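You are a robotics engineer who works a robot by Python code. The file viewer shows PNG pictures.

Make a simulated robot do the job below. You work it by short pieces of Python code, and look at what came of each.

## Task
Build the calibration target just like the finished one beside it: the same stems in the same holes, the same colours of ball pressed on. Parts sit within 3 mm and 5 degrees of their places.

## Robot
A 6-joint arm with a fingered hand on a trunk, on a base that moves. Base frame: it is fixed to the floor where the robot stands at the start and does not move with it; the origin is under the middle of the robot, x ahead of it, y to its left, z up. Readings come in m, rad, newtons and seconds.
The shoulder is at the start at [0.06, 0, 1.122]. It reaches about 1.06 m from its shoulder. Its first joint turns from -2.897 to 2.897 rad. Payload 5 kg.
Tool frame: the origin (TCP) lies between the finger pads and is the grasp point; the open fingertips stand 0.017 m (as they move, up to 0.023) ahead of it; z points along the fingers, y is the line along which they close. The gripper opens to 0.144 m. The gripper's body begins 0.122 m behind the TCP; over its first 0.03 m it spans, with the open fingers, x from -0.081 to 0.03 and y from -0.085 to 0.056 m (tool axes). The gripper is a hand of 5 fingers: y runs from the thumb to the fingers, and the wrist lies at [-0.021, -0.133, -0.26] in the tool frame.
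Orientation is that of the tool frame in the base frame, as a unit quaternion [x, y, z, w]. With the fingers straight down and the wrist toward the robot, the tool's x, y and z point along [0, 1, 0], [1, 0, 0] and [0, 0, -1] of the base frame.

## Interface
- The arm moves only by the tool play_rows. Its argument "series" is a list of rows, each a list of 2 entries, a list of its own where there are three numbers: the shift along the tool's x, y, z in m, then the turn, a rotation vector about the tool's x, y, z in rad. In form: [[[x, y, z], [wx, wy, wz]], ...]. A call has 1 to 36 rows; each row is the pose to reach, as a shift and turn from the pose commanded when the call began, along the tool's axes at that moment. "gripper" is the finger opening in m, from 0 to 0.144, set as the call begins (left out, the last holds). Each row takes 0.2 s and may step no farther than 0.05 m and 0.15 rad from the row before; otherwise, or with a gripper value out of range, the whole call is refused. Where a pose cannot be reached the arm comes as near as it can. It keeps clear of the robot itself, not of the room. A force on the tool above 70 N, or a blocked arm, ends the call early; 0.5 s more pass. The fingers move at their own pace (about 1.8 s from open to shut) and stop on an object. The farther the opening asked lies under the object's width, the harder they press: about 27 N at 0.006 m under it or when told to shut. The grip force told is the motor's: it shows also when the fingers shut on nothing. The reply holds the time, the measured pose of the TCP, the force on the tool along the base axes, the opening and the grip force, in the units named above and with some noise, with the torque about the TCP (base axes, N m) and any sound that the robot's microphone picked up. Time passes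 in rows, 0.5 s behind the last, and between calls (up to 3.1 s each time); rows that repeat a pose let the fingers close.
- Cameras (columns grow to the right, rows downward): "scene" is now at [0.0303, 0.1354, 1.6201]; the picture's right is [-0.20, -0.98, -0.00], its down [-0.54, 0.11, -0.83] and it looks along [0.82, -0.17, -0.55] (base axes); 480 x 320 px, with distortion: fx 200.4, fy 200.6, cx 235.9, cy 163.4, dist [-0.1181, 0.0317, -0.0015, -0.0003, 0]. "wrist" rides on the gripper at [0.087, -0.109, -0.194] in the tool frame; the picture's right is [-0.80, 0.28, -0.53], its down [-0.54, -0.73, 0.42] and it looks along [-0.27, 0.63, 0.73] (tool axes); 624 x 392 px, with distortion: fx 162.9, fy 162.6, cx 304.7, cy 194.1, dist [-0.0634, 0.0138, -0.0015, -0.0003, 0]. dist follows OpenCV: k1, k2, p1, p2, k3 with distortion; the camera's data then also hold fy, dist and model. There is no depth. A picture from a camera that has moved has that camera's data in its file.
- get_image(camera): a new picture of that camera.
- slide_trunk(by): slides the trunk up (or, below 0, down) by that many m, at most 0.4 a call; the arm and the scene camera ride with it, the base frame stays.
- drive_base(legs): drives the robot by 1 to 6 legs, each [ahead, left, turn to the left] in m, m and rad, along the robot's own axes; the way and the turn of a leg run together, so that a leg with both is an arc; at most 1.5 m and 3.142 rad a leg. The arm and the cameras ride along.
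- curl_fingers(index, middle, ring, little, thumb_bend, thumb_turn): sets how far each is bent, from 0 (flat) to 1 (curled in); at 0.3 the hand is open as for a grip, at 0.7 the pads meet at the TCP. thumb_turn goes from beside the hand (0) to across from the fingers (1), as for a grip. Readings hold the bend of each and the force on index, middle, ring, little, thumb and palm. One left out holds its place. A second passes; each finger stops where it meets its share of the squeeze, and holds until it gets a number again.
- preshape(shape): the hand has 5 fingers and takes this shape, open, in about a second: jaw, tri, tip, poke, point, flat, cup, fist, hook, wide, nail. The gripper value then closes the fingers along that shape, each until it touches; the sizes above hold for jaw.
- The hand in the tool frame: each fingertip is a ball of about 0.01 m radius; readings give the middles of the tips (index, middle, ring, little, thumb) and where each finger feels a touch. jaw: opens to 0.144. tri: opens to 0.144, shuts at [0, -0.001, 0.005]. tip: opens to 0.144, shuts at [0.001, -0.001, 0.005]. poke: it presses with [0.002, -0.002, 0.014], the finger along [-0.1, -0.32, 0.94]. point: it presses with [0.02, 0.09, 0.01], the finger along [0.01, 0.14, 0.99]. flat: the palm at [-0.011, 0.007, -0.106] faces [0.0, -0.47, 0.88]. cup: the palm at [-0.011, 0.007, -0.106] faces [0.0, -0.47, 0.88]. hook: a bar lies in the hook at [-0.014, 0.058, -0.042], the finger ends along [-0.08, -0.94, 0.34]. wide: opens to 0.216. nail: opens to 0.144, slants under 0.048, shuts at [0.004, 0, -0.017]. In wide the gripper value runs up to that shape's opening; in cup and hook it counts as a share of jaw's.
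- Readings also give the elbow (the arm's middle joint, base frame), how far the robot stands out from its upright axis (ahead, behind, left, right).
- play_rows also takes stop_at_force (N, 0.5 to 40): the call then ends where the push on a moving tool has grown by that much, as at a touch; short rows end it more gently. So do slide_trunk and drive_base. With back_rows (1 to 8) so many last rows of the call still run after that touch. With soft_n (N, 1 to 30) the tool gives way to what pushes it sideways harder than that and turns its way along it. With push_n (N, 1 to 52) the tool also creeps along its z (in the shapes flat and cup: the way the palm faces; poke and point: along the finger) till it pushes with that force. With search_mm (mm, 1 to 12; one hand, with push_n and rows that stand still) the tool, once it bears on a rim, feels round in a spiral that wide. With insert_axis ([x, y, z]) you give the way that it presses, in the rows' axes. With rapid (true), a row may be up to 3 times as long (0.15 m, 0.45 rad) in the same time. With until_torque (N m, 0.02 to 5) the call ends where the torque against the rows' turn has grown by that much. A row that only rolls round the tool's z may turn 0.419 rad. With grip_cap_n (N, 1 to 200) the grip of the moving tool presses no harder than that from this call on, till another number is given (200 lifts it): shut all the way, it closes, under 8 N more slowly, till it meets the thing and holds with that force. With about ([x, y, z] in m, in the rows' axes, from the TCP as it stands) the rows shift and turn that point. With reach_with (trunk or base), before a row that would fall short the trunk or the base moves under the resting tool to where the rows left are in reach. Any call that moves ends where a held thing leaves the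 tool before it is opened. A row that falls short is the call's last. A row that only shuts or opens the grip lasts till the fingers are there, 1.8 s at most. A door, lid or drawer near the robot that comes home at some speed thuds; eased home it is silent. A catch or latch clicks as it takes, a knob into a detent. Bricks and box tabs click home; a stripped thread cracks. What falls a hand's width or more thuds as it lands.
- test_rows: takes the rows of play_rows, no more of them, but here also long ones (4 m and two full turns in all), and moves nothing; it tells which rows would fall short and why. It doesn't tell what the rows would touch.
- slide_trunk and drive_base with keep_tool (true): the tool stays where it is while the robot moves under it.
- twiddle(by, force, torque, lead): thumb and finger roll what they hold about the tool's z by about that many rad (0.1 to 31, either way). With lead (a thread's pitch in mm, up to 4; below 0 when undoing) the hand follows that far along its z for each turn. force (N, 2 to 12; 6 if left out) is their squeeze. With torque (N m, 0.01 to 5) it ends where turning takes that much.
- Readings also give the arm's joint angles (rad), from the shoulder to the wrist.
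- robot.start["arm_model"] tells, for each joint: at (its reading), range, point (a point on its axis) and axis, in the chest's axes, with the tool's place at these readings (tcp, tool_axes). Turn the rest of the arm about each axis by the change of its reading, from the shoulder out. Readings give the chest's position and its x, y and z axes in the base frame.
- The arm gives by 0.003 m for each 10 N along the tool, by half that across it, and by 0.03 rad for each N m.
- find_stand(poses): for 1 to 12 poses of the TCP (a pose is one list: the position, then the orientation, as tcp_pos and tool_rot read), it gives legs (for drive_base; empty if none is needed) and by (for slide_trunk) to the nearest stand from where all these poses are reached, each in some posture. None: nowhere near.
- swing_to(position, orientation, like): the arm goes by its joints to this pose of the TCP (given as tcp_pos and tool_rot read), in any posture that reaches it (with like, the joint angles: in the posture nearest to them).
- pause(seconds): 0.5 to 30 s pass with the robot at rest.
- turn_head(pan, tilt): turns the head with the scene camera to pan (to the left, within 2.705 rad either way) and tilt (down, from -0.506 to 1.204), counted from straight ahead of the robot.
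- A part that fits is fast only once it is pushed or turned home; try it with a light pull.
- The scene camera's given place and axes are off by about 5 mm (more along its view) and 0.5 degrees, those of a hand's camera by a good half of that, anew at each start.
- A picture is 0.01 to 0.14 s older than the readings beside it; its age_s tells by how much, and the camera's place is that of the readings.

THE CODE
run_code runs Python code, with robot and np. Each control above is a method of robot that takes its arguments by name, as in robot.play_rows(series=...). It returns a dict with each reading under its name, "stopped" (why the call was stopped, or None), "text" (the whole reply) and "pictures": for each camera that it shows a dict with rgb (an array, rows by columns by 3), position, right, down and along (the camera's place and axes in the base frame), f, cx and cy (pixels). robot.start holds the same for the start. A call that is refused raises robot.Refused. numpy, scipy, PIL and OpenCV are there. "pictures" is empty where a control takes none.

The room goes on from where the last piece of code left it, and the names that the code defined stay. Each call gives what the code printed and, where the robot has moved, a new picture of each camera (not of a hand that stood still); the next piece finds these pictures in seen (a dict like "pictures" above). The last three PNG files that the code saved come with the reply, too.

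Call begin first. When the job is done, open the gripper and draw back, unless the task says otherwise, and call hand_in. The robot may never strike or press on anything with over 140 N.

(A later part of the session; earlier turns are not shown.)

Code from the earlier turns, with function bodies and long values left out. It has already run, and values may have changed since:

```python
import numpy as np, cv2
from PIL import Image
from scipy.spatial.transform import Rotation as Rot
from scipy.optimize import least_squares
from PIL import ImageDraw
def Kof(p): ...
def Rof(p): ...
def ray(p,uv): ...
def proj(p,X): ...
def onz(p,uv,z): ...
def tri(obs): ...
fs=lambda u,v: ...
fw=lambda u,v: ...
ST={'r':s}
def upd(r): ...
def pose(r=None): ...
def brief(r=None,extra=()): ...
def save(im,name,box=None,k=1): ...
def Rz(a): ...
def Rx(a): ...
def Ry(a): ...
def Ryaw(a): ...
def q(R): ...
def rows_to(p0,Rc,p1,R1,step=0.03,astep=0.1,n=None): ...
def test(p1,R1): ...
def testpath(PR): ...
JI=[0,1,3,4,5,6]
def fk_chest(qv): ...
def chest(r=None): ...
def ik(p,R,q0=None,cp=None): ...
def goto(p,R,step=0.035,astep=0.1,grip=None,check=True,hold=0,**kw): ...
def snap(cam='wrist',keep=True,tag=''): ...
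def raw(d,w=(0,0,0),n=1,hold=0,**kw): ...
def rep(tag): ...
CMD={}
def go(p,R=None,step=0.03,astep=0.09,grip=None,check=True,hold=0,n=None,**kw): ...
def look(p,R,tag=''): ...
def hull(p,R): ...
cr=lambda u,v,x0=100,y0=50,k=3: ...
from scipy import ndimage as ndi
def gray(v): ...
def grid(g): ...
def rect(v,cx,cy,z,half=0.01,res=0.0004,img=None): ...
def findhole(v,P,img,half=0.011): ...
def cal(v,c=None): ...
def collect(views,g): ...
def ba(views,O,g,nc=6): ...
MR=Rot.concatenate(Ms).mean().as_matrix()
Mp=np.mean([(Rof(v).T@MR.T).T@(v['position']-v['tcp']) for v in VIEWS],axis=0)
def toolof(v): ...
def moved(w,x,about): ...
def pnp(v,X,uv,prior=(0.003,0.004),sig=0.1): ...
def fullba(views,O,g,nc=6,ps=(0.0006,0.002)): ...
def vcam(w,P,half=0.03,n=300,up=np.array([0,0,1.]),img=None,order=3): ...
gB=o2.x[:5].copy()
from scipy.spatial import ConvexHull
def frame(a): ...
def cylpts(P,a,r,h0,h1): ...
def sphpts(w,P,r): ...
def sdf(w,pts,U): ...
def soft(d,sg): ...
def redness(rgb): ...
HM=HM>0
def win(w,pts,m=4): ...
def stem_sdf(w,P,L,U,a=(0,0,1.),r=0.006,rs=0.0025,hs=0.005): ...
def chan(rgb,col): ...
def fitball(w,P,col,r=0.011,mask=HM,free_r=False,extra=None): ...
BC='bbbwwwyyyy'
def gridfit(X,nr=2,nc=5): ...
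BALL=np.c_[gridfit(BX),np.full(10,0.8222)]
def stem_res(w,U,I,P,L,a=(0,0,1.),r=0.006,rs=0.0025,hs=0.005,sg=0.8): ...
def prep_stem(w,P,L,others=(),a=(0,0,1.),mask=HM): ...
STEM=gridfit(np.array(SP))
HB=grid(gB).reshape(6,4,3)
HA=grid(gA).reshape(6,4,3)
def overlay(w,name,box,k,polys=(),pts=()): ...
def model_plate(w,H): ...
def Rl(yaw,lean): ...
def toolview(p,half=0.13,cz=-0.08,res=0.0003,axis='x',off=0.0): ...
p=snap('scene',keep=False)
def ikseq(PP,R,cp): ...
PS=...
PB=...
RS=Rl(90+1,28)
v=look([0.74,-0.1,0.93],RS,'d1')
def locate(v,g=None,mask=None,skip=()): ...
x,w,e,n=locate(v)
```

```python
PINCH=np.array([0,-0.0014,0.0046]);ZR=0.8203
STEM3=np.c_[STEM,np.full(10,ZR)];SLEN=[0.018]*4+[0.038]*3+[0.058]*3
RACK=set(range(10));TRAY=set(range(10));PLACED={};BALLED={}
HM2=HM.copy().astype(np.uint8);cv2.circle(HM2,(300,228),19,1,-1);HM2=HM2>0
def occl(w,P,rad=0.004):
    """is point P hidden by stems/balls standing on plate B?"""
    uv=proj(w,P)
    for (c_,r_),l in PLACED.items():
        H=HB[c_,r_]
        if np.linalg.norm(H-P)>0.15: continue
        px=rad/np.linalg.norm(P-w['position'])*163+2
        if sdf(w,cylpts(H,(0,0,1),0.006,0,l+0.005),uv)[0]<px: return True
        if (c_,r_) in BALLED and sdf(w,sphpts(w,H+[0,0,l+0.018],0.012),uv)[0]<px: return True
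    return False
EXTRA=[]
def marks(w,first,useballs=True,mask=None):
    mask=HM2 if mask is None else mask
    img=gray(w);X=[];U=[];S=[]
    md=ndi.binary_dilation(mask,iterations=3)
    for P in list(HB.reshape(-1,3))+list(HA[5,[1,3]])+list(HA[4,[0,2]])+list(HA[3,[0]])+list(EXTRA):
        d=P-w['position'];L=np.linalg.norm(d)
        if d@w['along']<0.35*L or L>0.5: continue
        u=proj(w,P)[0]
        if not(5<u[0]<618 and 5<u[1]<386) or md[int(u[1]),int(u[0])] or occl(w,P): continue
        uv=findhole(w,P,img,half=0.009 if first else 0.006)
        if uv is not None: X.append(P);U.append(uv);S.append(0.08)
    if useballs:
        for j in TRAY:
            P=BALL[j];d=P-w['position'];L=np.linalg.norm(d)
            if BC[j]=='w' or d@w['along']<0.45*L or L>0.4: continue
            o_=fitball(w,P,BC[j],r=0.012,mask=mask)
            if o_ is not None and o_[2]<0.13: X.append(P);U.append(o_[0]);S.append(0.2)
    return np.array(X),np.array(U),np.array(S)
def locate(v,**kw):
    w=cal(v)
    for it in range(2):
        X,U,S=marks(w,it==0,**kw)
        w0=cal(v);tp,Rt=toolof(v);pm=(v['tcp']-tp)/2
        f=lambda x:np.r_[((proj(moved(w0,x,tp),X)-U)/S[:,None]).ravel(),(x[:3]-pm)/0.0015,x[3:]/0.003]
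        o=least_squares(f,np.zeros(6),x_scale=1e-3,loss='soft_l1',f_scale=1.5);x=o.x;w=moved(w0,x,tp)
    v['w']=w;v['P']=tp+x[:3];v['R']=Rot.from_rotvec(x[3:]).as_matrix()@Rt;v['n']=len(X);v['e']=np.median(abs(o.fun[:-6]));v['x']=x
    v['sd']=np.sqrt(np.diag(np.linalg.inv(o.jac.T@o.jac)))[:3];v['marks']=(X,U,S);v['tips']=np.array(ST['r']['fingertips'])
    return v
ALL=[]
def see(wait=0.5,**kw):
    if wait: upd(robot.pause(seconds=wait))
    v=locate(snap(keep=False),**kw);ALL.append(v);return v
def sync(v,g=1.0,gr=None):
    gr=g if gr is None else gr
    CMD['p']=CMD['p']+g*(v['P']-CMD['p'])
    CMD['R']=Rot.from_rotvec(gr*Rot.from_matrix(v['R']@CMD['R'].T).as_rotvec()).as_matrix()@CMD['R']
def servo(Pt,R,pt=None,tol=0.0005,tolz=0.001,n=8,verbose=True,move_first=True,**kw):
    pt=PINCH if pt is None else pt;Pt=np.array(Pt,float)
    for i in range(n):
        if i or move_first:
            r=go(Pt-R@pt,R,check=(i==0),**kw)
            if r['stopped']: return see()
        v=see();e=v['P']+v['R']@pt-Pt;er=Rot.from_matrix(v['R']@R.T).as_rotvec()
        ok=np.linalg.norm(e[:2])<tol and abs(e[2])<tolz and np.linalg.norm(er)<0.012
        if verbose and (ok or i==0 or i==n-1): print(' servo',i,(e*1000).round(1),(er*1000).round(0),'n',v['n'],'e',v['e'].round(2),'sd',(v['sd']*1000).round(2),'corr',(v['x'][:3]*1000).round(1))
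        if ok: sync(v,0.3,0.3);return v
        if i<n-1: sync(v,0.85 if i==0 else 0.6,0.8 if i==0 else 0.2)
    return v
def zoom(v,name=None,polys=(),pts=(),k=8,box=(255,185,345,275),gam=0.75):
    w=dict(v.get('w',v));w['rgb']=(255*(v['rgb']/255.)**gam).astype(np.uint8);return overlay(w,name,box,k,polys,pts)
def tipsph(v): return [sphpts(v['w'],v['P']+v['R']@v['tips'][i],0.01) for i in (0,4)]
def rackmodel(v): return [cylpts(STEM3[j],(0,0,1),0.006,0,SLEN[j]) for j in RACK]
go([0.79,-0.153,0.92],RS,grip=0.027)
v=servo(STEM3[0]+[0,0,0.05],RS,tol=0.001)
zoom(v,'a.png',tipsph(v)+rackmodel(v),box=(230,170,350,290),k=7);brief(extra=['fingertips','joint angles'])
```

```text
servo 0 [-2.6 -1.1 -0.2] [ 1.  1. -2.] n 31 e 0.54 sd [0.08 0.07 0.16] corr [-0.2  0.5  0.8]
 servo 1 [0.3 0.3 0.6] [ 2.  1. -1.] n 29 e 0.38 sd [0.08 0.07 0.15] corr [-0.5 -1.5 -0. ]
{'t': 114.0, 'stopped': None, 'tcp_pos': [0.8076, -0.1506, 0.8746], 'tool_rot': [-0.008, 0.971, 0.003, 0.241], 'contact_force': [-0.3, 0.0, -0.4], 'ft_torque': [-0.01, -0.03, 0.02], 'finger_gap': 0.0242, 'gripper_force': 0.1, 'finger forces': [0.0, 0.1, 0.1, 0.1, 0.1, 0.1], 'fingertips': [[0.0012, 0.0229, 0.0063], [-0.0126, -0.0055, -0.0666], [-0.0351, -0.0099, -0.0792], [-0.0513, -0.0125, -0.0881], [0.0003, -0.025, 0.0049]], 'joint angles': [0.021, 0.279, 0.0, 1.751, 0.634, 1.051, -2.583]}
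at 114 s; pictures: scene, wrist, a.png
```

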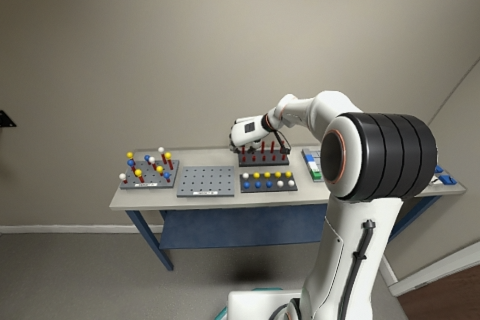

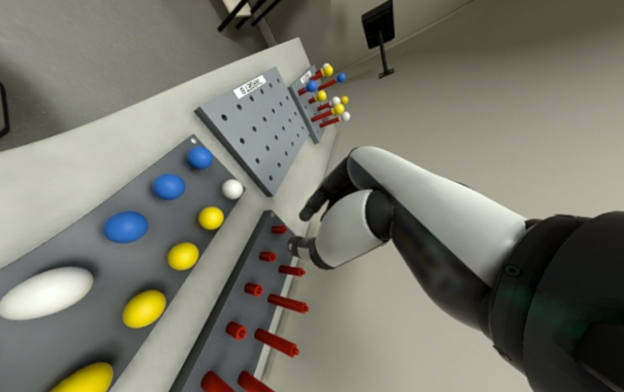

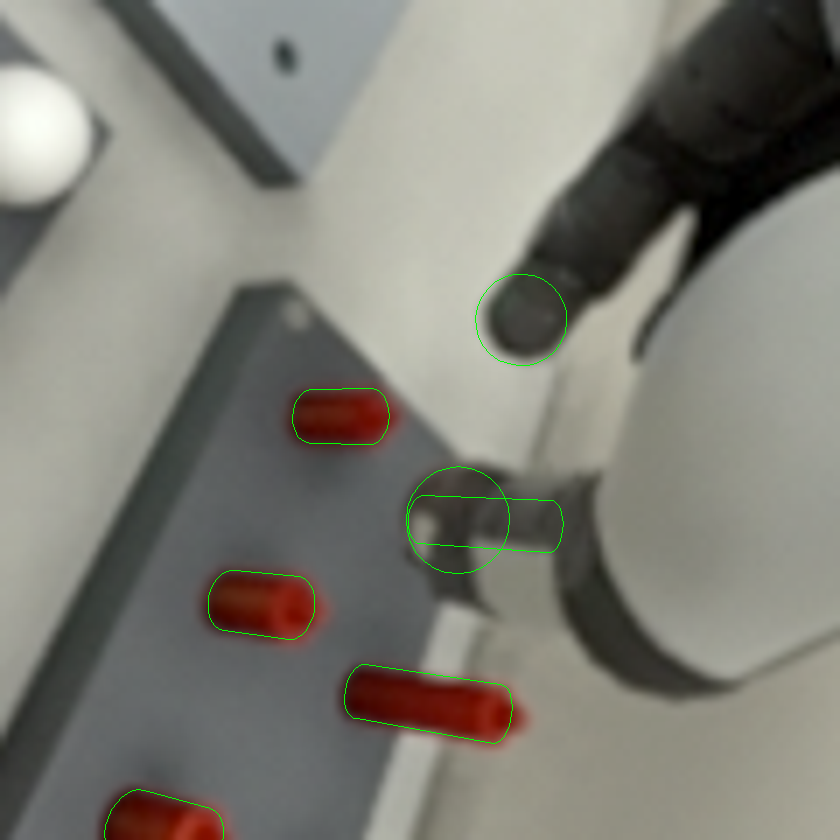

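```python
v=servo(STEM3[0]+[0,0,0.0135],RS,stop_at_force=4,step=0.01)
zoom(v,'a.png',tipsph(v)+rackmodel(v),box=(255,185,345,275),k=9);brief(extra=['fingertips','joint angles'])
```

```text
servo 0 [3.1 1.1 0.3] [ 1.  2. -1.] n 30 e 0.47 sd [0.05 0.06 0.13] corr [-2.2 -0.4  0.3]
 servo 5 [-0.1 -0.  -0. ] [ 0. -5. -2.] n 30 e 0.67 sd [0.05 0.07 0.13] corr [-2.3 -0.5  0.3]
{'t': 121.9, 'stopped': None, 'tcp_pos': [0.8052, -0.1506, 0.8378], 'tool_rot': [-0.009, 0.97, 0.003, 0.244], 'contact_force': [0.2, -0.3, 0.9], 'ft_torque': [-0.02, 0.0, 0.01], 'finger_gap': 0.0242, 'gripper_force': 0.1, 'finger forces': [0.1, 0.1, 0.0, 0.1, 0.0, 0.0], 'fingertips': [[0.0012, 0.0229, 0.0063], [-0.0126, -0.0055, -0.0666], [-0.0351, -0.0099, -0.0792], [-0.0513, -0.0125, -0.0881], [0.0003, -0.025, 0.0049]], 'joint angles': [0.021, 0.318, 0.0, 1.799, 0.716, 0.986, -2.662]}
at 122 s; pictures: scene, wrist, a.png
```

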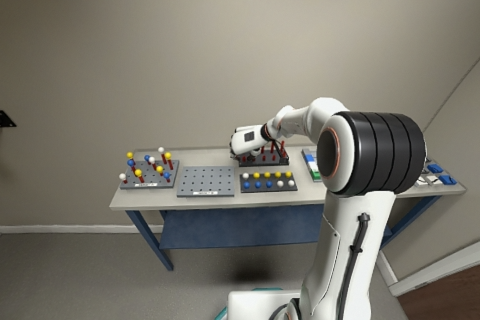

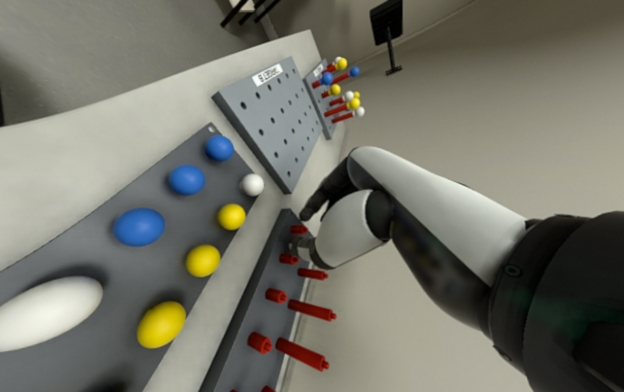

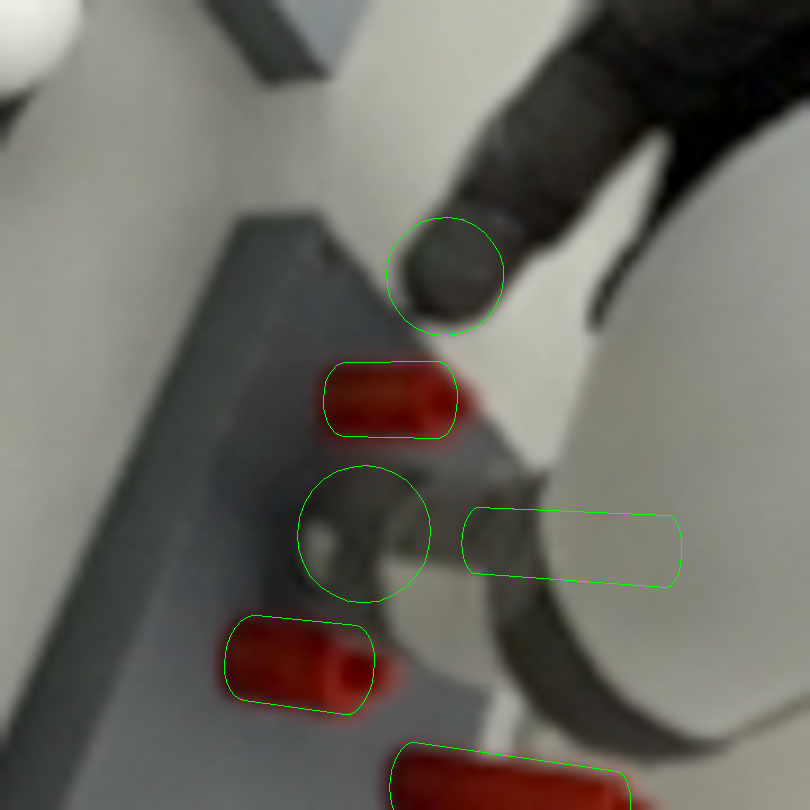

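```python
v0=v
r=raw([0,0,0],hold=4,gripper=0.0,grip_cap_n=15);print(r['text'])
v=see();print((v['P']+v['R']@PINCH-STEM3[0])*1000,Rot.from_matrix(v['R']@RS.T).as_rotvec()*1000);brief(extra=['mean force','fingertips'])
zoom(v,'a.png',tipsph(v)+rackmodel(v),box=(255,185,345,275),k=9);
```

```text
t: 124.2
tcp_pos: [0.8052, -0.1506, 0.8378]
tool_rot: [-0.009, 0.97, 0.003, 0.244]
contact_force: [-0.7, -0.7, -0.1]
mean force: [-0.2, 0.04, 0.04]
ft_torque: [0.0, -0.03, -0.01]
finger_gap: 0.0077
gripper_force: 15.1
shape: tip
bend: [0.68, 1.0, 1.0, 1.0, 0.67, 1.0]
finger forces: [14.5, 0.0, 0.0, 0.0, 14.4, 0.0]
fingertips: [[0.002, 0.0121, 0.0071], [-0.0125, -0.0043, -0.0833], [-0.0359, -0.0076, -0.0921], [-0.0517, -0.0081, -0.0992], [-0.001, -0.0161, 0.0039]]
touch: [[0.0008, 0.005, 0.0049], -, -, -, [-0.0012, -0.0075, 0.0051]]
joint angles: [0.021, 0.318, 0.0, 1.799, 0.716, 0.986, -2.662]
elbow: [0.3336, -0.2794, 1.2567]
joints allow a turn about the tool's z of: [1.047, -0.698]
trunk travel left (down, up): [-0.342, 0.248]
robot x, y, heading: [0.1268, -0.2744, -0.003]
stands out: [0.722, 0.319, 0.319, 0.319]
chest position: [0.1277, -0.2718, 0.9321]
chest axes: [[1.0, -0.0072, -0.0011], [0.0072, 1.0, -0.0005], [0.0011, 0.0005, 1.0]]
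head pan, tilt: [0.0, 0.75]
[-0.0268 -0.0293 13.4824] [ 0.1365 -4.7971 -1.4447]
{'t': 124.7, 'stopped': None, 'tcp_pos': [0.8052, -0.1506, 0.8378], 'tool_rot': [-0.009, 0.97, 0.003, 0.244], 'contact_force': [0.4, -0.2, -0.1], 'ft_torque': [-0.02, -0.02, 0.0], 'finger_gap': 0.0077, 'gripper_force': 14.9, 'finger forces': [14.5, 0.1, 0.1, 0.1, 14.4, 0.0], 'mean force': [0.18, 0.35, -0.04], 'fingertips': [[0.002, 0.0121, 0.0071], [-0.0113, -0.0026, -0.0832], [-0.0356, -0.0067, -0.0929], [-0.0518, -0.0076, -0.0995], [-0.0002, -0.0162, 0.0041]]}
at 125 s; pictures: scene, wrist, a.png
```

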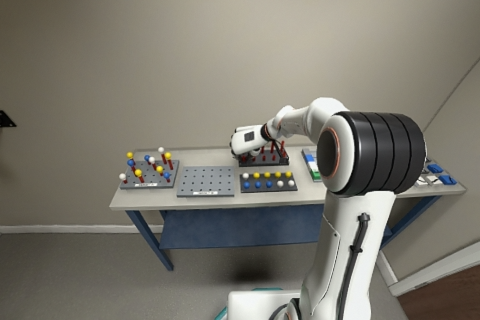

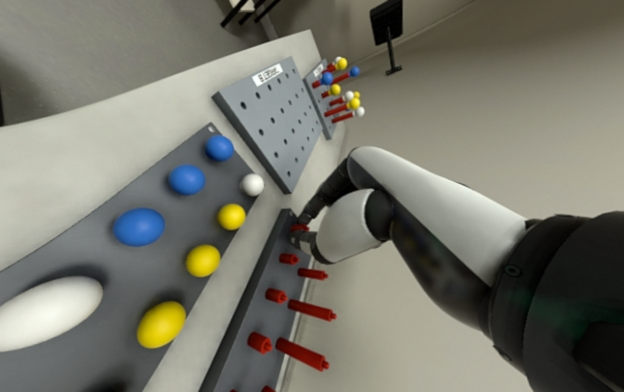

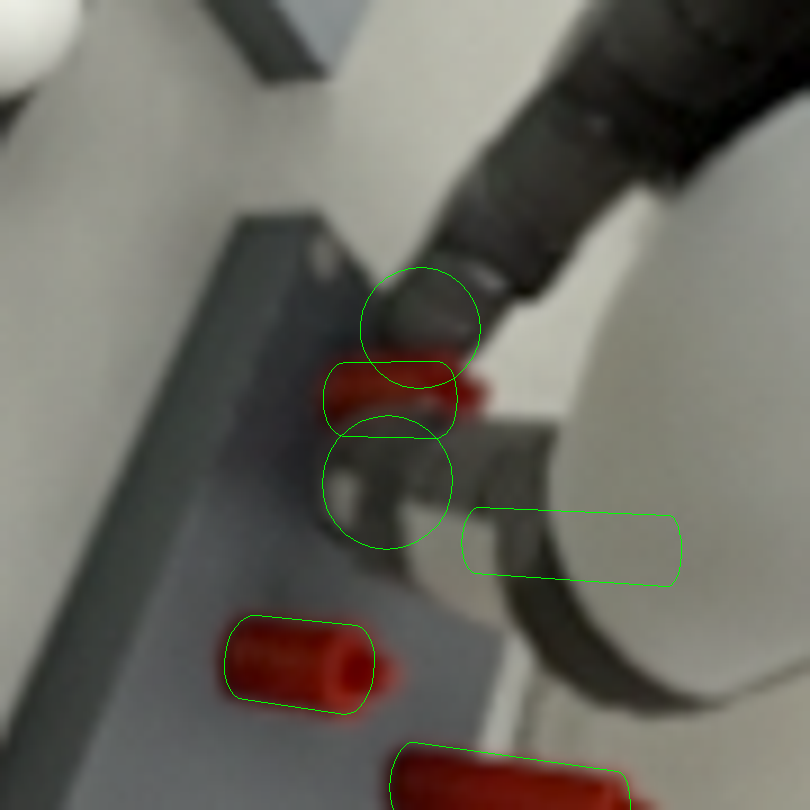

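```python
vg=v
def up(dz,**kw):
    return go(CMD['p']+[0,0,dz],check=False,**kw)
r=up(0.005,step=0.002,stop_at_force=12);brief(extra=['touch'])
v1=see()
r=up(0.03,step=0.005,stop_at_force=12);brief(extra=['touch'])
v=see()
def held_model(v,Pl,al,L): # Pl, al in tool frame
    P=v['P']+v['R']@Pl;a=v['R']@al
    return [cylpts(P,a,0.006,0,L),cylpts(P,a,0.0025,L,L+0.005)]
Pl=vg['R'].T@(STEM3[0]-vg['P']);al=vg['R'].T@[0,0,1]
ims=[zoom(x,None,held_model(x,Pl,al,0.018),box=(275,205,325,255),k=12) for x in (v0,v1,v)]+[zoom(x,None,box=(275,205,325,255),k=12) for x in (vg,v1,v)]
def tile(ims,name,nc=3):
    w,h=ims[0].size;nr=-(-len(ims)//nc);I=Image.new('RGB',(w*nc,h*nr))
    for i,im in enumerate(ims): I.paste(im,((i%nc)*w,(i//nc)*h))
    I.save(name)
tile(ims,'a.png')
```

```text
{'t': 125.6, 'stopped': None, 'tcp_pos': [0.8072, -0.1526, 0.8427], 'tool_rot': [-0.008, 0.97, 0.004, 0.244], 'contact_force': [0.9, 0.8, -0.5], 'ft_torque': [0.01, 0.0, 0.02], 'finger_gap': 0.0077, 'gripper_force': 14.7, 'finger forces': [14.4, 0.0, 0.1, 0.1, 14.1, 0.0], 'touch': [[0.0012, 0.0052, 0.0053], None, None, None, [-0.0007, -0.0069, 0.005]]}
{'t': 128.0, 'stopped': None, 'tcp_pos': [0.8072, -0.1495, 0.8714], 'tool_rot': [-0.008, 0.97, 0.003, 0.244], 'contact_force': [1.0, 0.2, -0.5], 'ft_torque': [0.0, 0.04, -0.02], 'finger_gap': 0.0077, 'gripper_force': 14.9, 'finger forces': [14.4, 0.1, 0.0, 0.0, 14.3, 0.1], 'touch': [[0.0, 0.005, 0.0049], None, None, None, [-0.0012, -0.0083, 0.0053]]}
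at 129 s; pictures: scene, wrist, a.png
```

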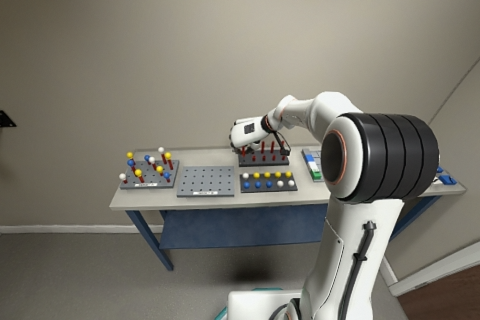

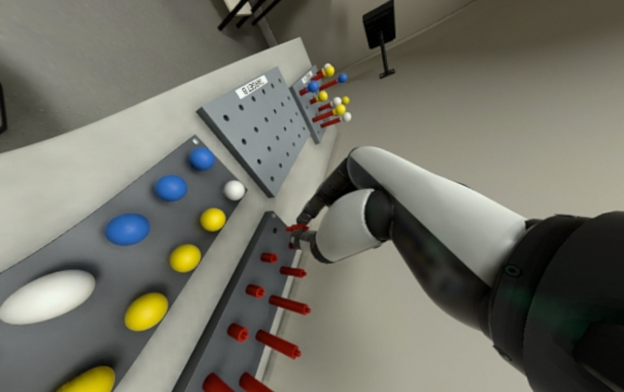

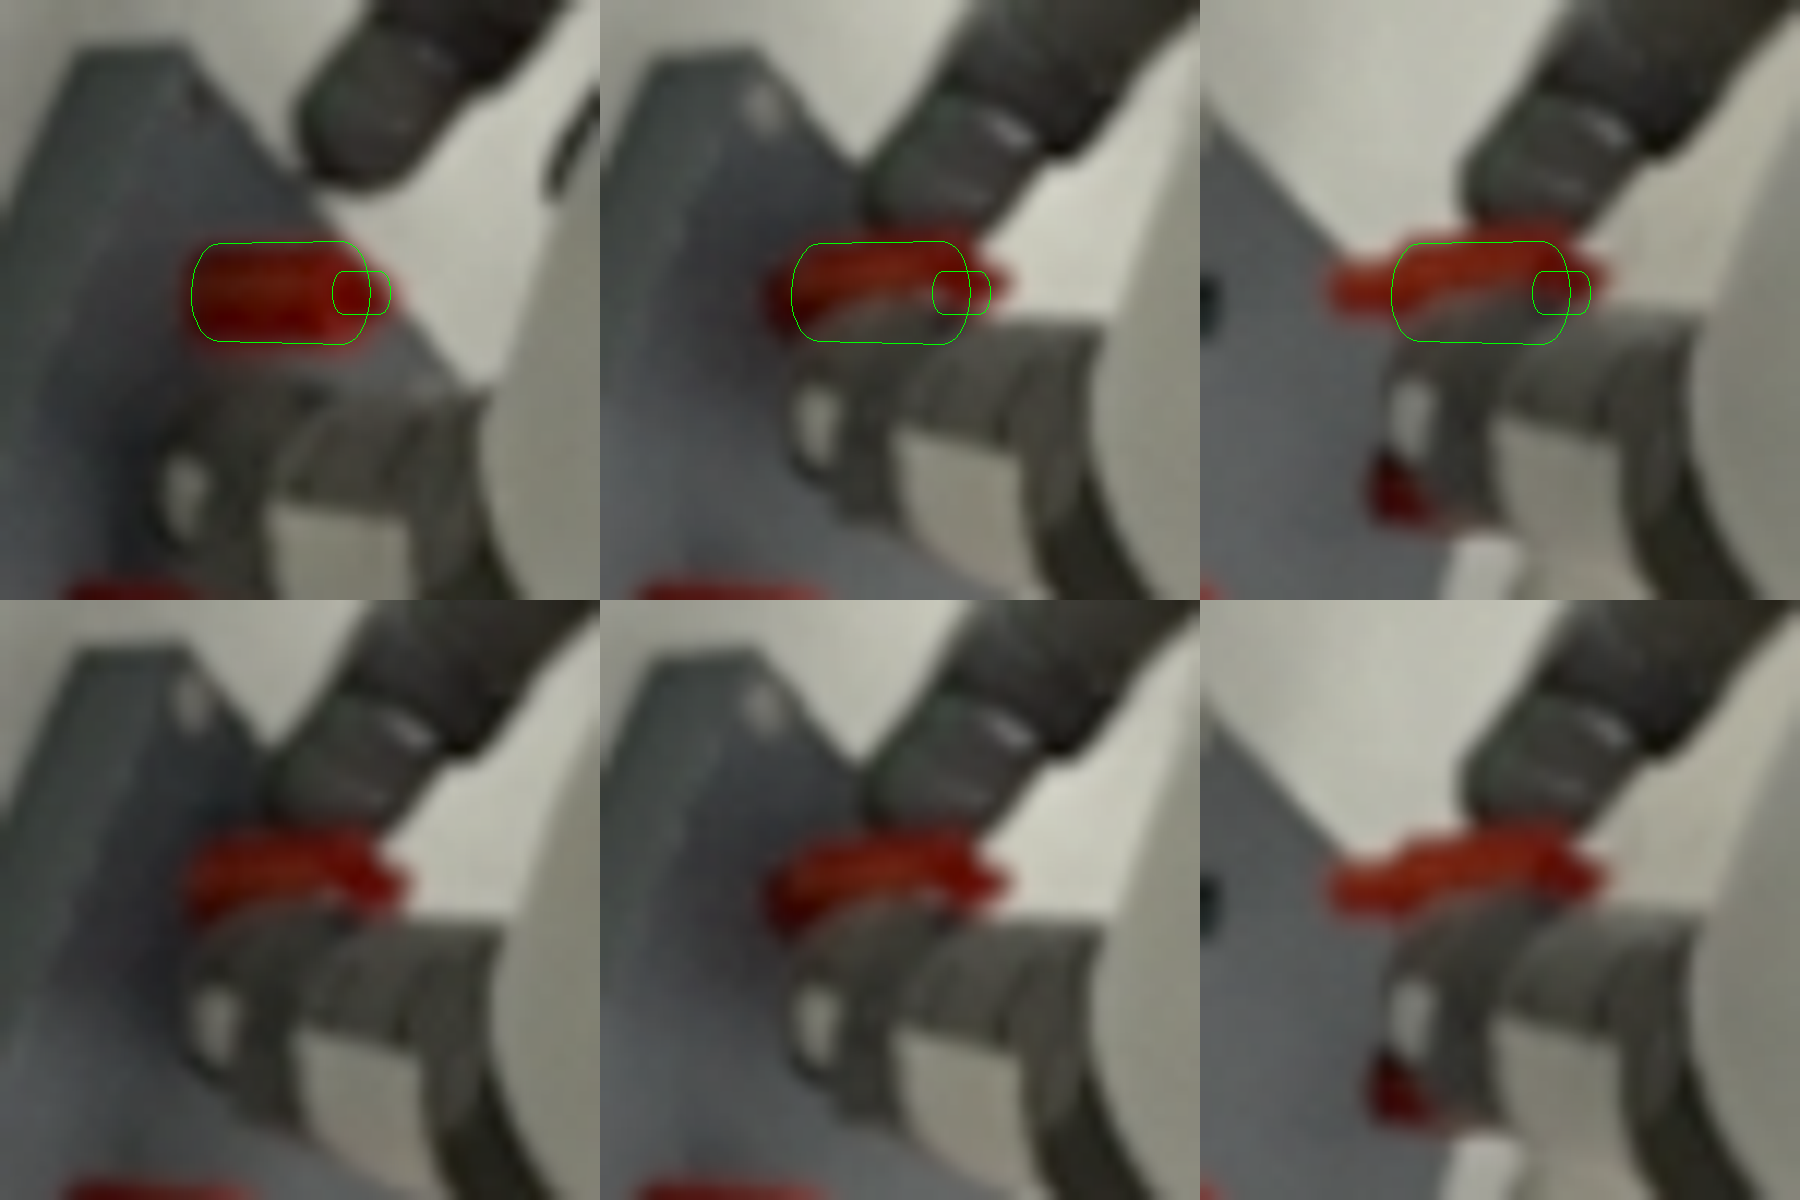

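```python
# stem shape from near rack views
def stem_alpha(w,U,P,a,L,G,peg=False):
    r,rs,hs,sg,rp,hp=G
    d=np.minimum(sdf(w,cylpts(P,a,r,0,L),U),sdf(w,cylpts(P,a,rs,L-0.001,L+hs),U))
    al=soft(sdf(w,cylpts(P,a,r,0,L),U),sg)
    for rr,h0,h1 in ([(rs,L-0.002,L+hs)]+([(rp,-hp,0.002)] if peg else [])):
        pass
    return al
def render(w,U,parts,sg,ss=3):
    """blurred coverage of the union of convex parts on the pixel grid U"""
    x0,y0=U.min(0)-3;x1,y1=U.max(0)+3
    xs=np.arange(x0*ss,x1*ss+1)/ss;ys=np.arange(y0*ss,y1*ss+1)/ss
    X,Y=np.meshgrid(xs,ys);Q=np.c_[X.ravel(),Y.ravel()]
    d=np.min([sdf(w,p,Q) for p in parts],axis=0).reshape(X.shape)
    al=ndi.gaussian_filter(soft(d,0.3),np.sqrt(max(sg*sg-0.09,0.01))*ss)
    return al[(U[:,1]-y0)*ss,(U[:,0]-x0)*ss]
def stemparts(P,a,L,G,peg=False):
    a=np.array(a,float)/np.linalg.norm(a)
    p=[cylpts(P,a,G[0],0,L),cylpts(P,a,G[1],L-0.001,L+G[2])]
    if peg: p.append(cylpts(P,a,G[4],-G[5],0.001))
    return p
def photo(w,U,I,P,a,L,G,peg=False):
    al=render(w,U,stemparts(P,a,L,G,peg),G[3]*1000)
    e=proj(w,[P,P+np.array(a)*L]);t=e[1]-e[0];nt=np.linalg.norm(t);t/=nt
    u=((U-e[0])@np.array([-t[1],t[0]]))/5;vv=((U-e[0])@t)/max(nt,8)-0.5
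    A=np.vstack([np.c_[al,al*u,al*vv,1-al],[[0,2.0,0,0],[0,0,1.0,0]]])
    c=np.linalg.lstsq(A,np.r_[I,0,0],rcond=None)[0]
    return (A@c)[:-2]-I
GEO=np.array([0.006,0.0025,0.005,0.001,0.003,0.011])
D=[]
for x in (ALL[1],v0,ALL[-1]):
    for j in (1,2,3,7,8):
        d=prep_stem(x['w'],STEM3[j],SLEN[j],mask=HM2)
        if d is not None and (x is not v0 or j!=1): D.append((x['w'],*d,j))
def f(x): return np.concatenate([photo(w,U,I,STEM3[j]+np.r_[x[4+2*k:6+2*k],0],(0,0,1),SLEN[j],np.r_[x[:4],0,0]) for k,(w,U,I,j) in enumerate(D)])
o_=least_squares(f,np.r_[GEO[:4],np.zeros(2*len(D))],x_scale=1e-3,max_nfev=10);print(o_.x[:4]*1000,(o_.x[4:].reshape(-1,2)*1000).round(1).tolist(),[d[3] for d in D],np.sqrt((o_.fun**2).mean()))
GEO[:4]=o_.x[:4]
```

```text
[6.1968 2.3933 6.0774 1.2256] [[0.1, -0.3], [-0.0, -0.2], [-0.1, -0.2], [0.8, -0.3], [0.7, -0.3], [0.7, -0.2], [0.5, -0.3], [1.2, -0.3], [1.0, -0.4], [-0.1, -0.4], [0.1, -0.1], [0.1, -0.2], [1.0, -0.3], [0.8, -0.4]] [1, 2, 3, 7, 8, 2, 3, 7, 8, 1, 2, 3, 7, 8] 4.838569045284113
at 129 s; pictures: none, as the robot has not moved
```

```python
def toolcam(v):
    u=dict(v);u['position']=Mp.copy();u['right'],u['down'],u['along']=MR.T;return cal(u)
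THUMB=np.array([(289.6,237),(290.5,234.3),(292.8,231.6),(297.8,229.3),(302.8,228.7),(309,230.3),(316,231),(316,250),(292,250)])
TE=ConvexHull(THUMB).equations
def avgimg(n=3):
    return np.mean([robot.get_image(camera='wrist')['pictures']['wrist']['rgb'].astype(float) for i in range(n)],axis=0)
def fitheld(v,Pl,al,L,hg,free=False,img=None,prior=(0.0007,0.0007,0.001,0.04,0.06),x0=None):
    """Pl: base of body in tool frame, al: axis, hg: grip height above base"""
    wt=toolcam(v);ey=np.array([0,1.,0]);ex=np.cross(ey,al);ex/=np.linalg.norm(ex);ey=np.cross(al,ex);C=Pl+al*hg
    def st(x):
        a=al+ex*x[3]+ey*x[4];a/=np.linalg.norm(a);return C+ex*x[0]+ey*x[1]+al*x[2]-a*hg,a
    pts=cylpts(Pl,al,0.007,-0.013,L+0.006);U=win(wt,pts,5);U=U[sdf(wt,pts,U)<3.5]
    th=(U@TE[:,:2].T+TE[:,2]).max(1);U=U[th>-1.0]
    I=redness(v['rgb'] if img is None else img)[U[:,1],U[:,0]]
    def f(x):
        P,a=st(x);G=GEO.copy()
        if free: G[4:6]+=x[6:8]
        x0_,y0_=U.min(0)-3;x1,y1=U.max(0)+3;ss=3
        X,Y=np.meshgrid(np.arange(x0_*ss,x1*ss+1)/ss,np.arange(y0_*ss,y1*ss+1)/ss);Q=np.c_[X.ravel(),Y.ravel()]
        d=np.min([sdf(wt,p,Q) for p in stemparts(P,a,L,G,True)],axis=0)
        t=((Q-[0,x[5]*1000])@TE[:,:2].T+TE[:,2]).max(1)
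        m=ndi.gaussian_filter((soft(d,0.3)*(1-soft(t,0.3))).reshape(X.shape),np.sqrt((G[3]*1000)**2-0.09)*ss)[(U[:,1]-y0_)*ss,(U[:,0]-x0_)*ss]
        e=proj(wt,[P,P+a*L]);tt=e[1]-e[0];nt=np.linalg.norm(tt);tt/=nt
        u=((U-e[0])@np.array([-tt[1],tt[0]]))/5;vv=((U-e[0])@tt)/max(nt,8)-0.5
        A=np.vstack([np.c_[m,m*u,m*vv,1-m],[[0,2.0,0,0],[0,0,1.0,0]]]);c=np.linalg.lstsq(A,np.r_[I,0,0],rcond=None)[0]
        return np.r_[((A@c)[:-2]-I)/12,x[:5]/np.array(prior),x[5]/0.0015]
    o=least_squares(f,np.zeros(8 if free else 6) if x0 is None else x0,x_scale=[1e-3,1e-3,1e-3,.03,.03,1e-3,1e-3,1e-3][:8 if free else 6],max_nfev=25,loss='soft_l1',f_scale=1.5)
    P,a=st(o.x);sd=np.sqrt(np.diag(np.linalg.inv(o.jac.T@o.jac)))
    print('  held: shift',(o.x[:3]*1000).round(2),'tilt deg',np.degrees(o.x[3:5]).round(1),'thumb',(o.x[5:]*1000).round(2),'rms',(np.sqrt((o.fun[:-6]**2).mean())*12).round(1),'sd',(sd[:3]*1000).round(2),np.degrees(sd[3:5]).round(1))
    return P,a,o.x
hg=0.0135
go([0.765,-0.10,0.885],RS);v=see()
img=avgimg(4)
P1,a1,x=fitheld(v,Pl,al,0.018,hg,free=True,img=img)
P1b,a1b,xb=fitheld(ALL[-2],Pl,al,0.018,hg,free=True)
G=GEO.copy();G[4:6]+=x[6:8]
def heldzoom(v,P,a,L,G=None,k=12,box=(270,205,330,255)):
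    u=dict(v);u['w']=toolcam(v);return zoom(u,None,stemparts(P,a,L,GEO if G is None else G,True),box=box,k=k)
tile([heldzoom(v,P1,a1,0.018,G),zoom(v,None,box=(270,205,330,255),k=12)],'a.png',2)
```

```text
held: shift [-0.34  1.46  1.14] tilt deg [0.  2.7] thumb [-0.59  0.69  1.1 ] rms 3.4 sd [0.67 0.51 0.61] [1.9 1.5]
  held: shift [-0.44  1.42  1.16] tilt deg [0.5 3.4] thumb [-0.43  0.77  1.55] rms 3.4 sd [0.69 0.52 0.63] [2.  1.5]
at 130 s; pictures: scene, wrist, a.png
```

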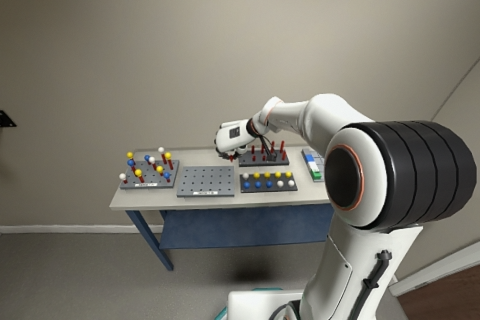

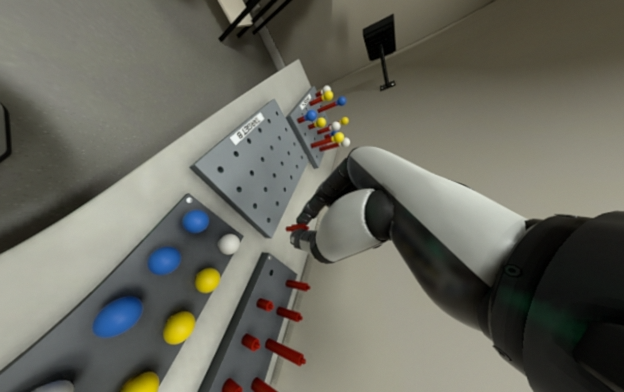

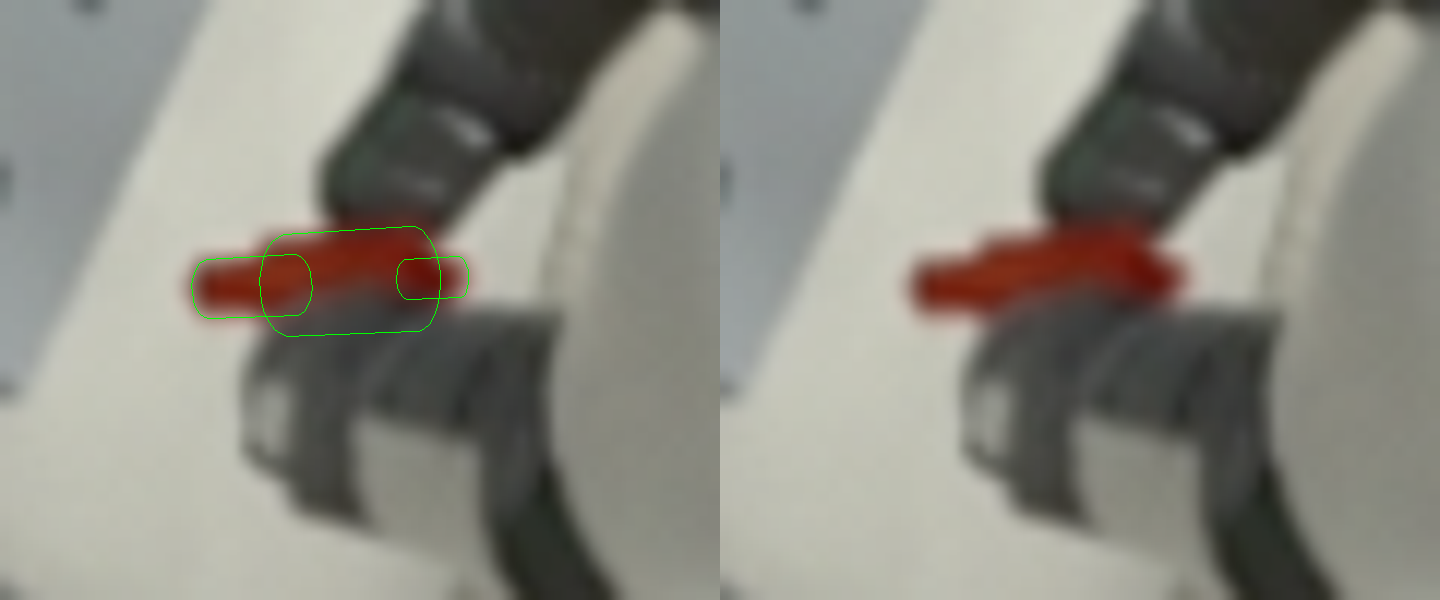

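```python
GEO[4:6]=0.0036,0.012
def upright(R,a):
    aw=R@a;ax=np.cross(aw,[0,0,1.]);return Rot.from_rotvec(ax/max(np.linalg.norm(ax),1e-9)*np.arcsin(np.linalg.norm(ax))).as_matrix()@R
Rp=upright(RS,a1);tip=P1-a1*0.012;H=HB[2,3]
go(H+[0,0,0.03]-Rp@tip,Rp)
v=servo(H+[0,0,0.012],Rp,pt=tip,step=0.01)
for dz in (0.009,0.006,0.004):
    go(H+[0,0,dz]-Rp@tip,Rp,check=False);v=see();print(dz,((v['P']+v['R']@tip-H)*1000).round(1))
v=servo(H+[0,0,0.0025],Rp,pt=tip,tol=0.0004,tolz=0.0008)
P2,a2,x=fitheld(v,P1,a1,0.018,hg)
tile([heldzoom(v,P1,a1,0.018),zoom(v,None,[cylpts(H,(0,0,1),0.0036,0,1e-5)],box=(270,205,330,255),k=12)],'a.png',2)
```

```text
servo 0 [-1.7  3.5 -2.1] [-0. -1.  1.] n 25 e 0.61 sd [0.05 0.03 0.07] corr [-1.2 -0.5 -0. ]
 servo 5 [ 0.4 -0.3  0.3] [-1. -1. -0.] n 26 e 0.53 sd [0.05 0.03 0.07] corr [ 0.3  0.3 -0.2]
0.009 [ 0.2 -0.4  9.1]
0.006 [-0.  -1.6  6. ]
0.004 [-0.3 -1.8  4.4]
 servo 0 [-0.1 -2.   0.1] [-1. -0.  0.] n 24 e 0.59 sd [0.05 0.04 0.07] corr [-0.5  0.1  0.2]
 servo 5 [ 0.3 -0.1  0.5] [-1. -0.  0.] n 25 e 0.71 sd [0.05 0.04 0.07] corr [-0.3 -0.5  1.8]
  held: shift [-0.05 -0.22  0.24] tilt deg [2.8 1.7] thumb [-0.15] rms 3.8 sd [0.54 0.41 0.47] [1.6 1.2]
at 146 s; pictures: scene, wrist, a.png
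```

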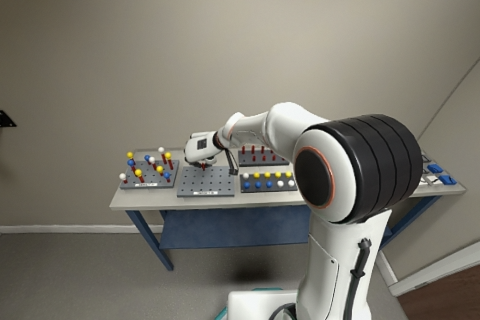

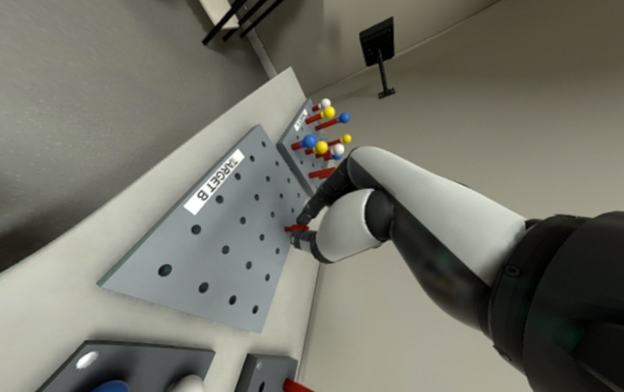

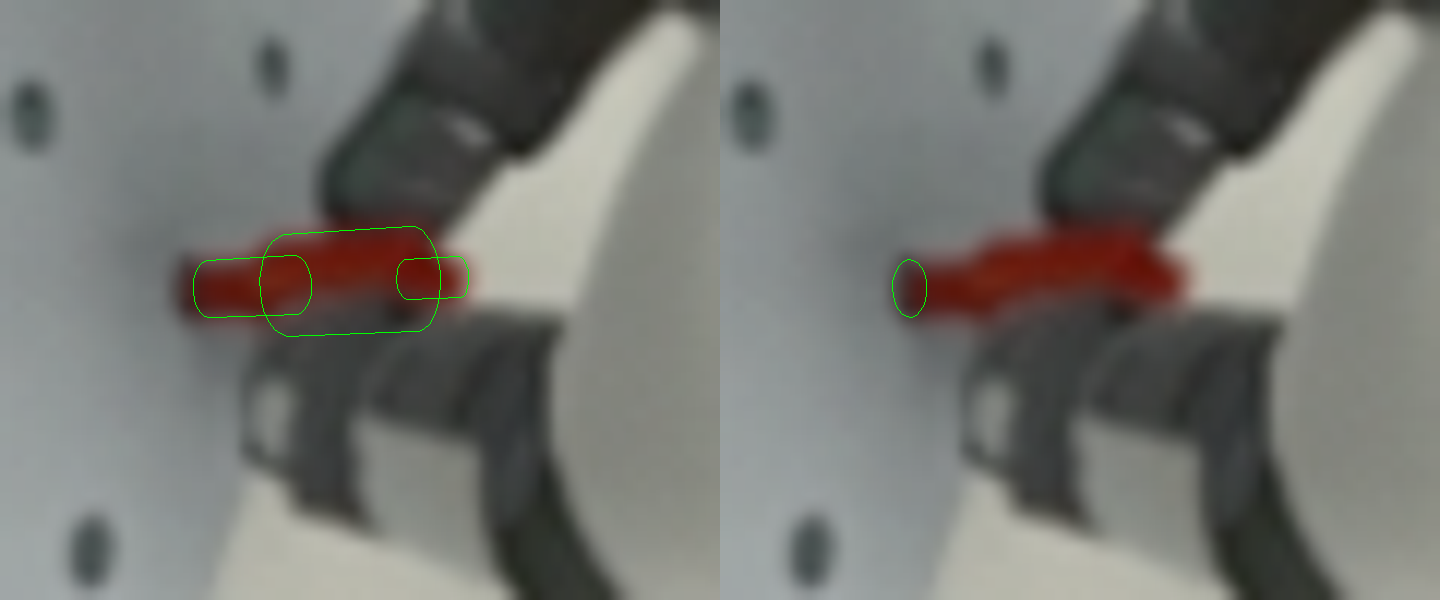

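```python
def state(tag,pt,H):
    v=see();r=ST['r'];print(tag,'tip-hole',((v['P']+v['R']@pt-H)*1000).round(1),'F',r.get('mean force'),'ff',r['finger forces'][0],r['finger forces'][4],'gap',r['finger_gap']);return v
def sounds(r):
    return [l for l in r['text'].split('\n') if not any(l.startswith(k) for k in ('t:','tcp_pos','tool_rot','contact_force','mean force','ft_torque','finger','gripper_force','shape','bend','touch','joint','elbow','trunk','robot x','stands','chest','head'))]
r=up(-0.006,step=0.002,stop_at_force=3);print(sounds(r))
v=state('in',tip,H)
tile([heldzoom(v,P1,a1,0.018),zoom(v,None,[cylpts(H,(0,0,1),0.0036,0,1e-5)],box=(270,205,330,255),k=12)],'a.png',2)
```

```text
[]
in tip-hole [ 0.4 -0.2 -3.3] F [-0.48, 0.95, -0.16] ff 14.7 13.9 gap 0.0061
at 148 s; pictures: scene, wrist, a.png
```

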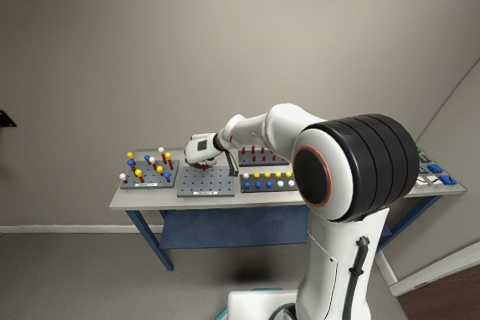

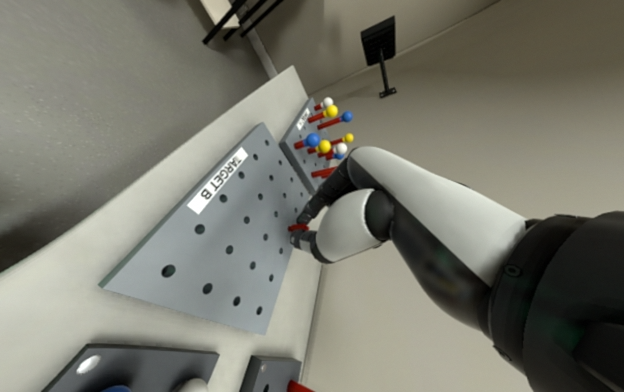

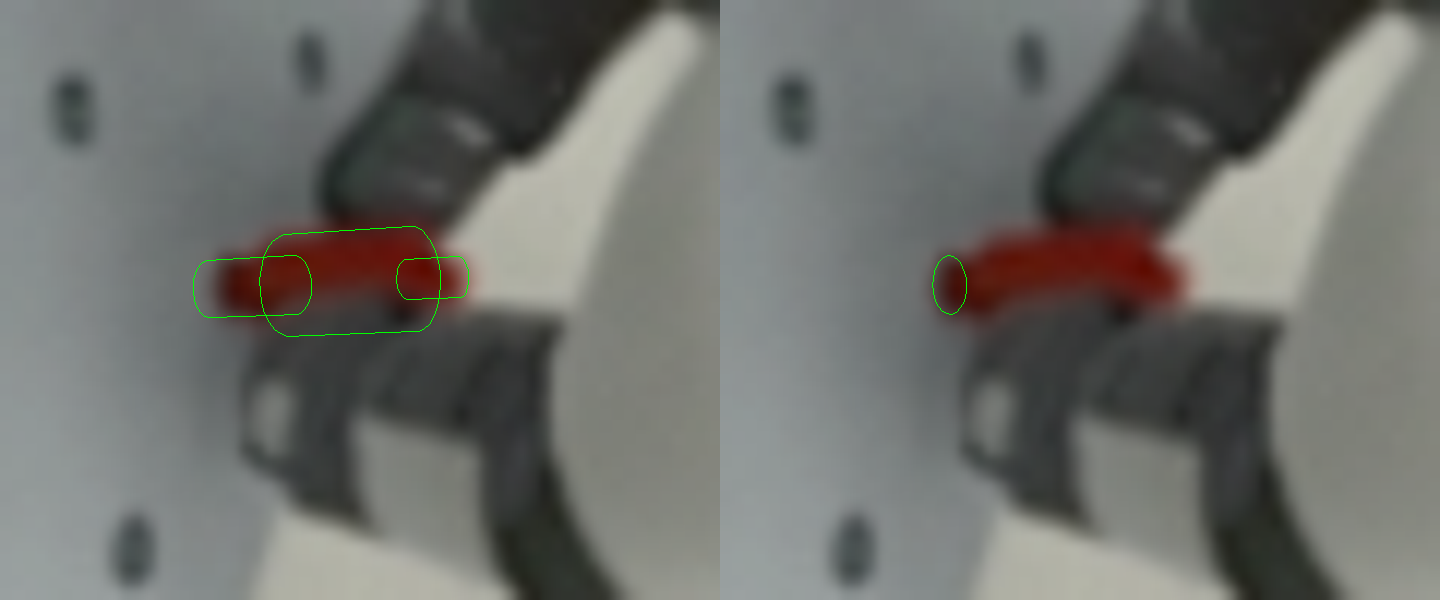

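```python
ims=[]
for i in range(8):
    r=up(-0.002,step=0.002,stop_at_force=12);print(sounds(r))
    v=state('in',tip,H);ims.append(heldzoom(v,P1,a1,0.018,k=8))
    if r['stopped'] or ST['r']['mean force'][2]>9: break
tile(ims,'a.png',3)
```

```text
[]
in tip-hole [ 0.2 -0.2 -5.9] F [-0.15, 1.09, 0.35] ff 14.8 13.8 gap 0.0061
[]
in tip-hole [ 0.4 -0.4 -7.4] F [-0.16, 1.61, 0.6] ff 15.2 13.6 gap 0.0061
[]
in tip-hole [ 0.1 -0.6 -8.5] F [0.58, 1.36, 0.07] ff 15.8 12.9 gap 0.0061
[]
in tip-hole [ -0.3  -0.6 -10. ] F [0.23, 3.31, 1.82] ff 16.1 14.2 gap 0.0061
[]
in tip-hole [ -0.4  -0.5 -10.2] F [-0.28, 1.52, 3.4] ff 15.8 16.6 gap 0.0061
[]
in tip-hole [ -0.3  -0.5 -10.6] F [-1.14, 3.0, 7.75] ff 17.3 19.7 gap 0.0065
[]
in tip-hole [ -0.3  -0.4 -10.6] F [-2.53, 1.3, 12.03] ff 16.7 23.7 gap 0.0064
at 156 s; pictures: scene, wrist, a.png
```

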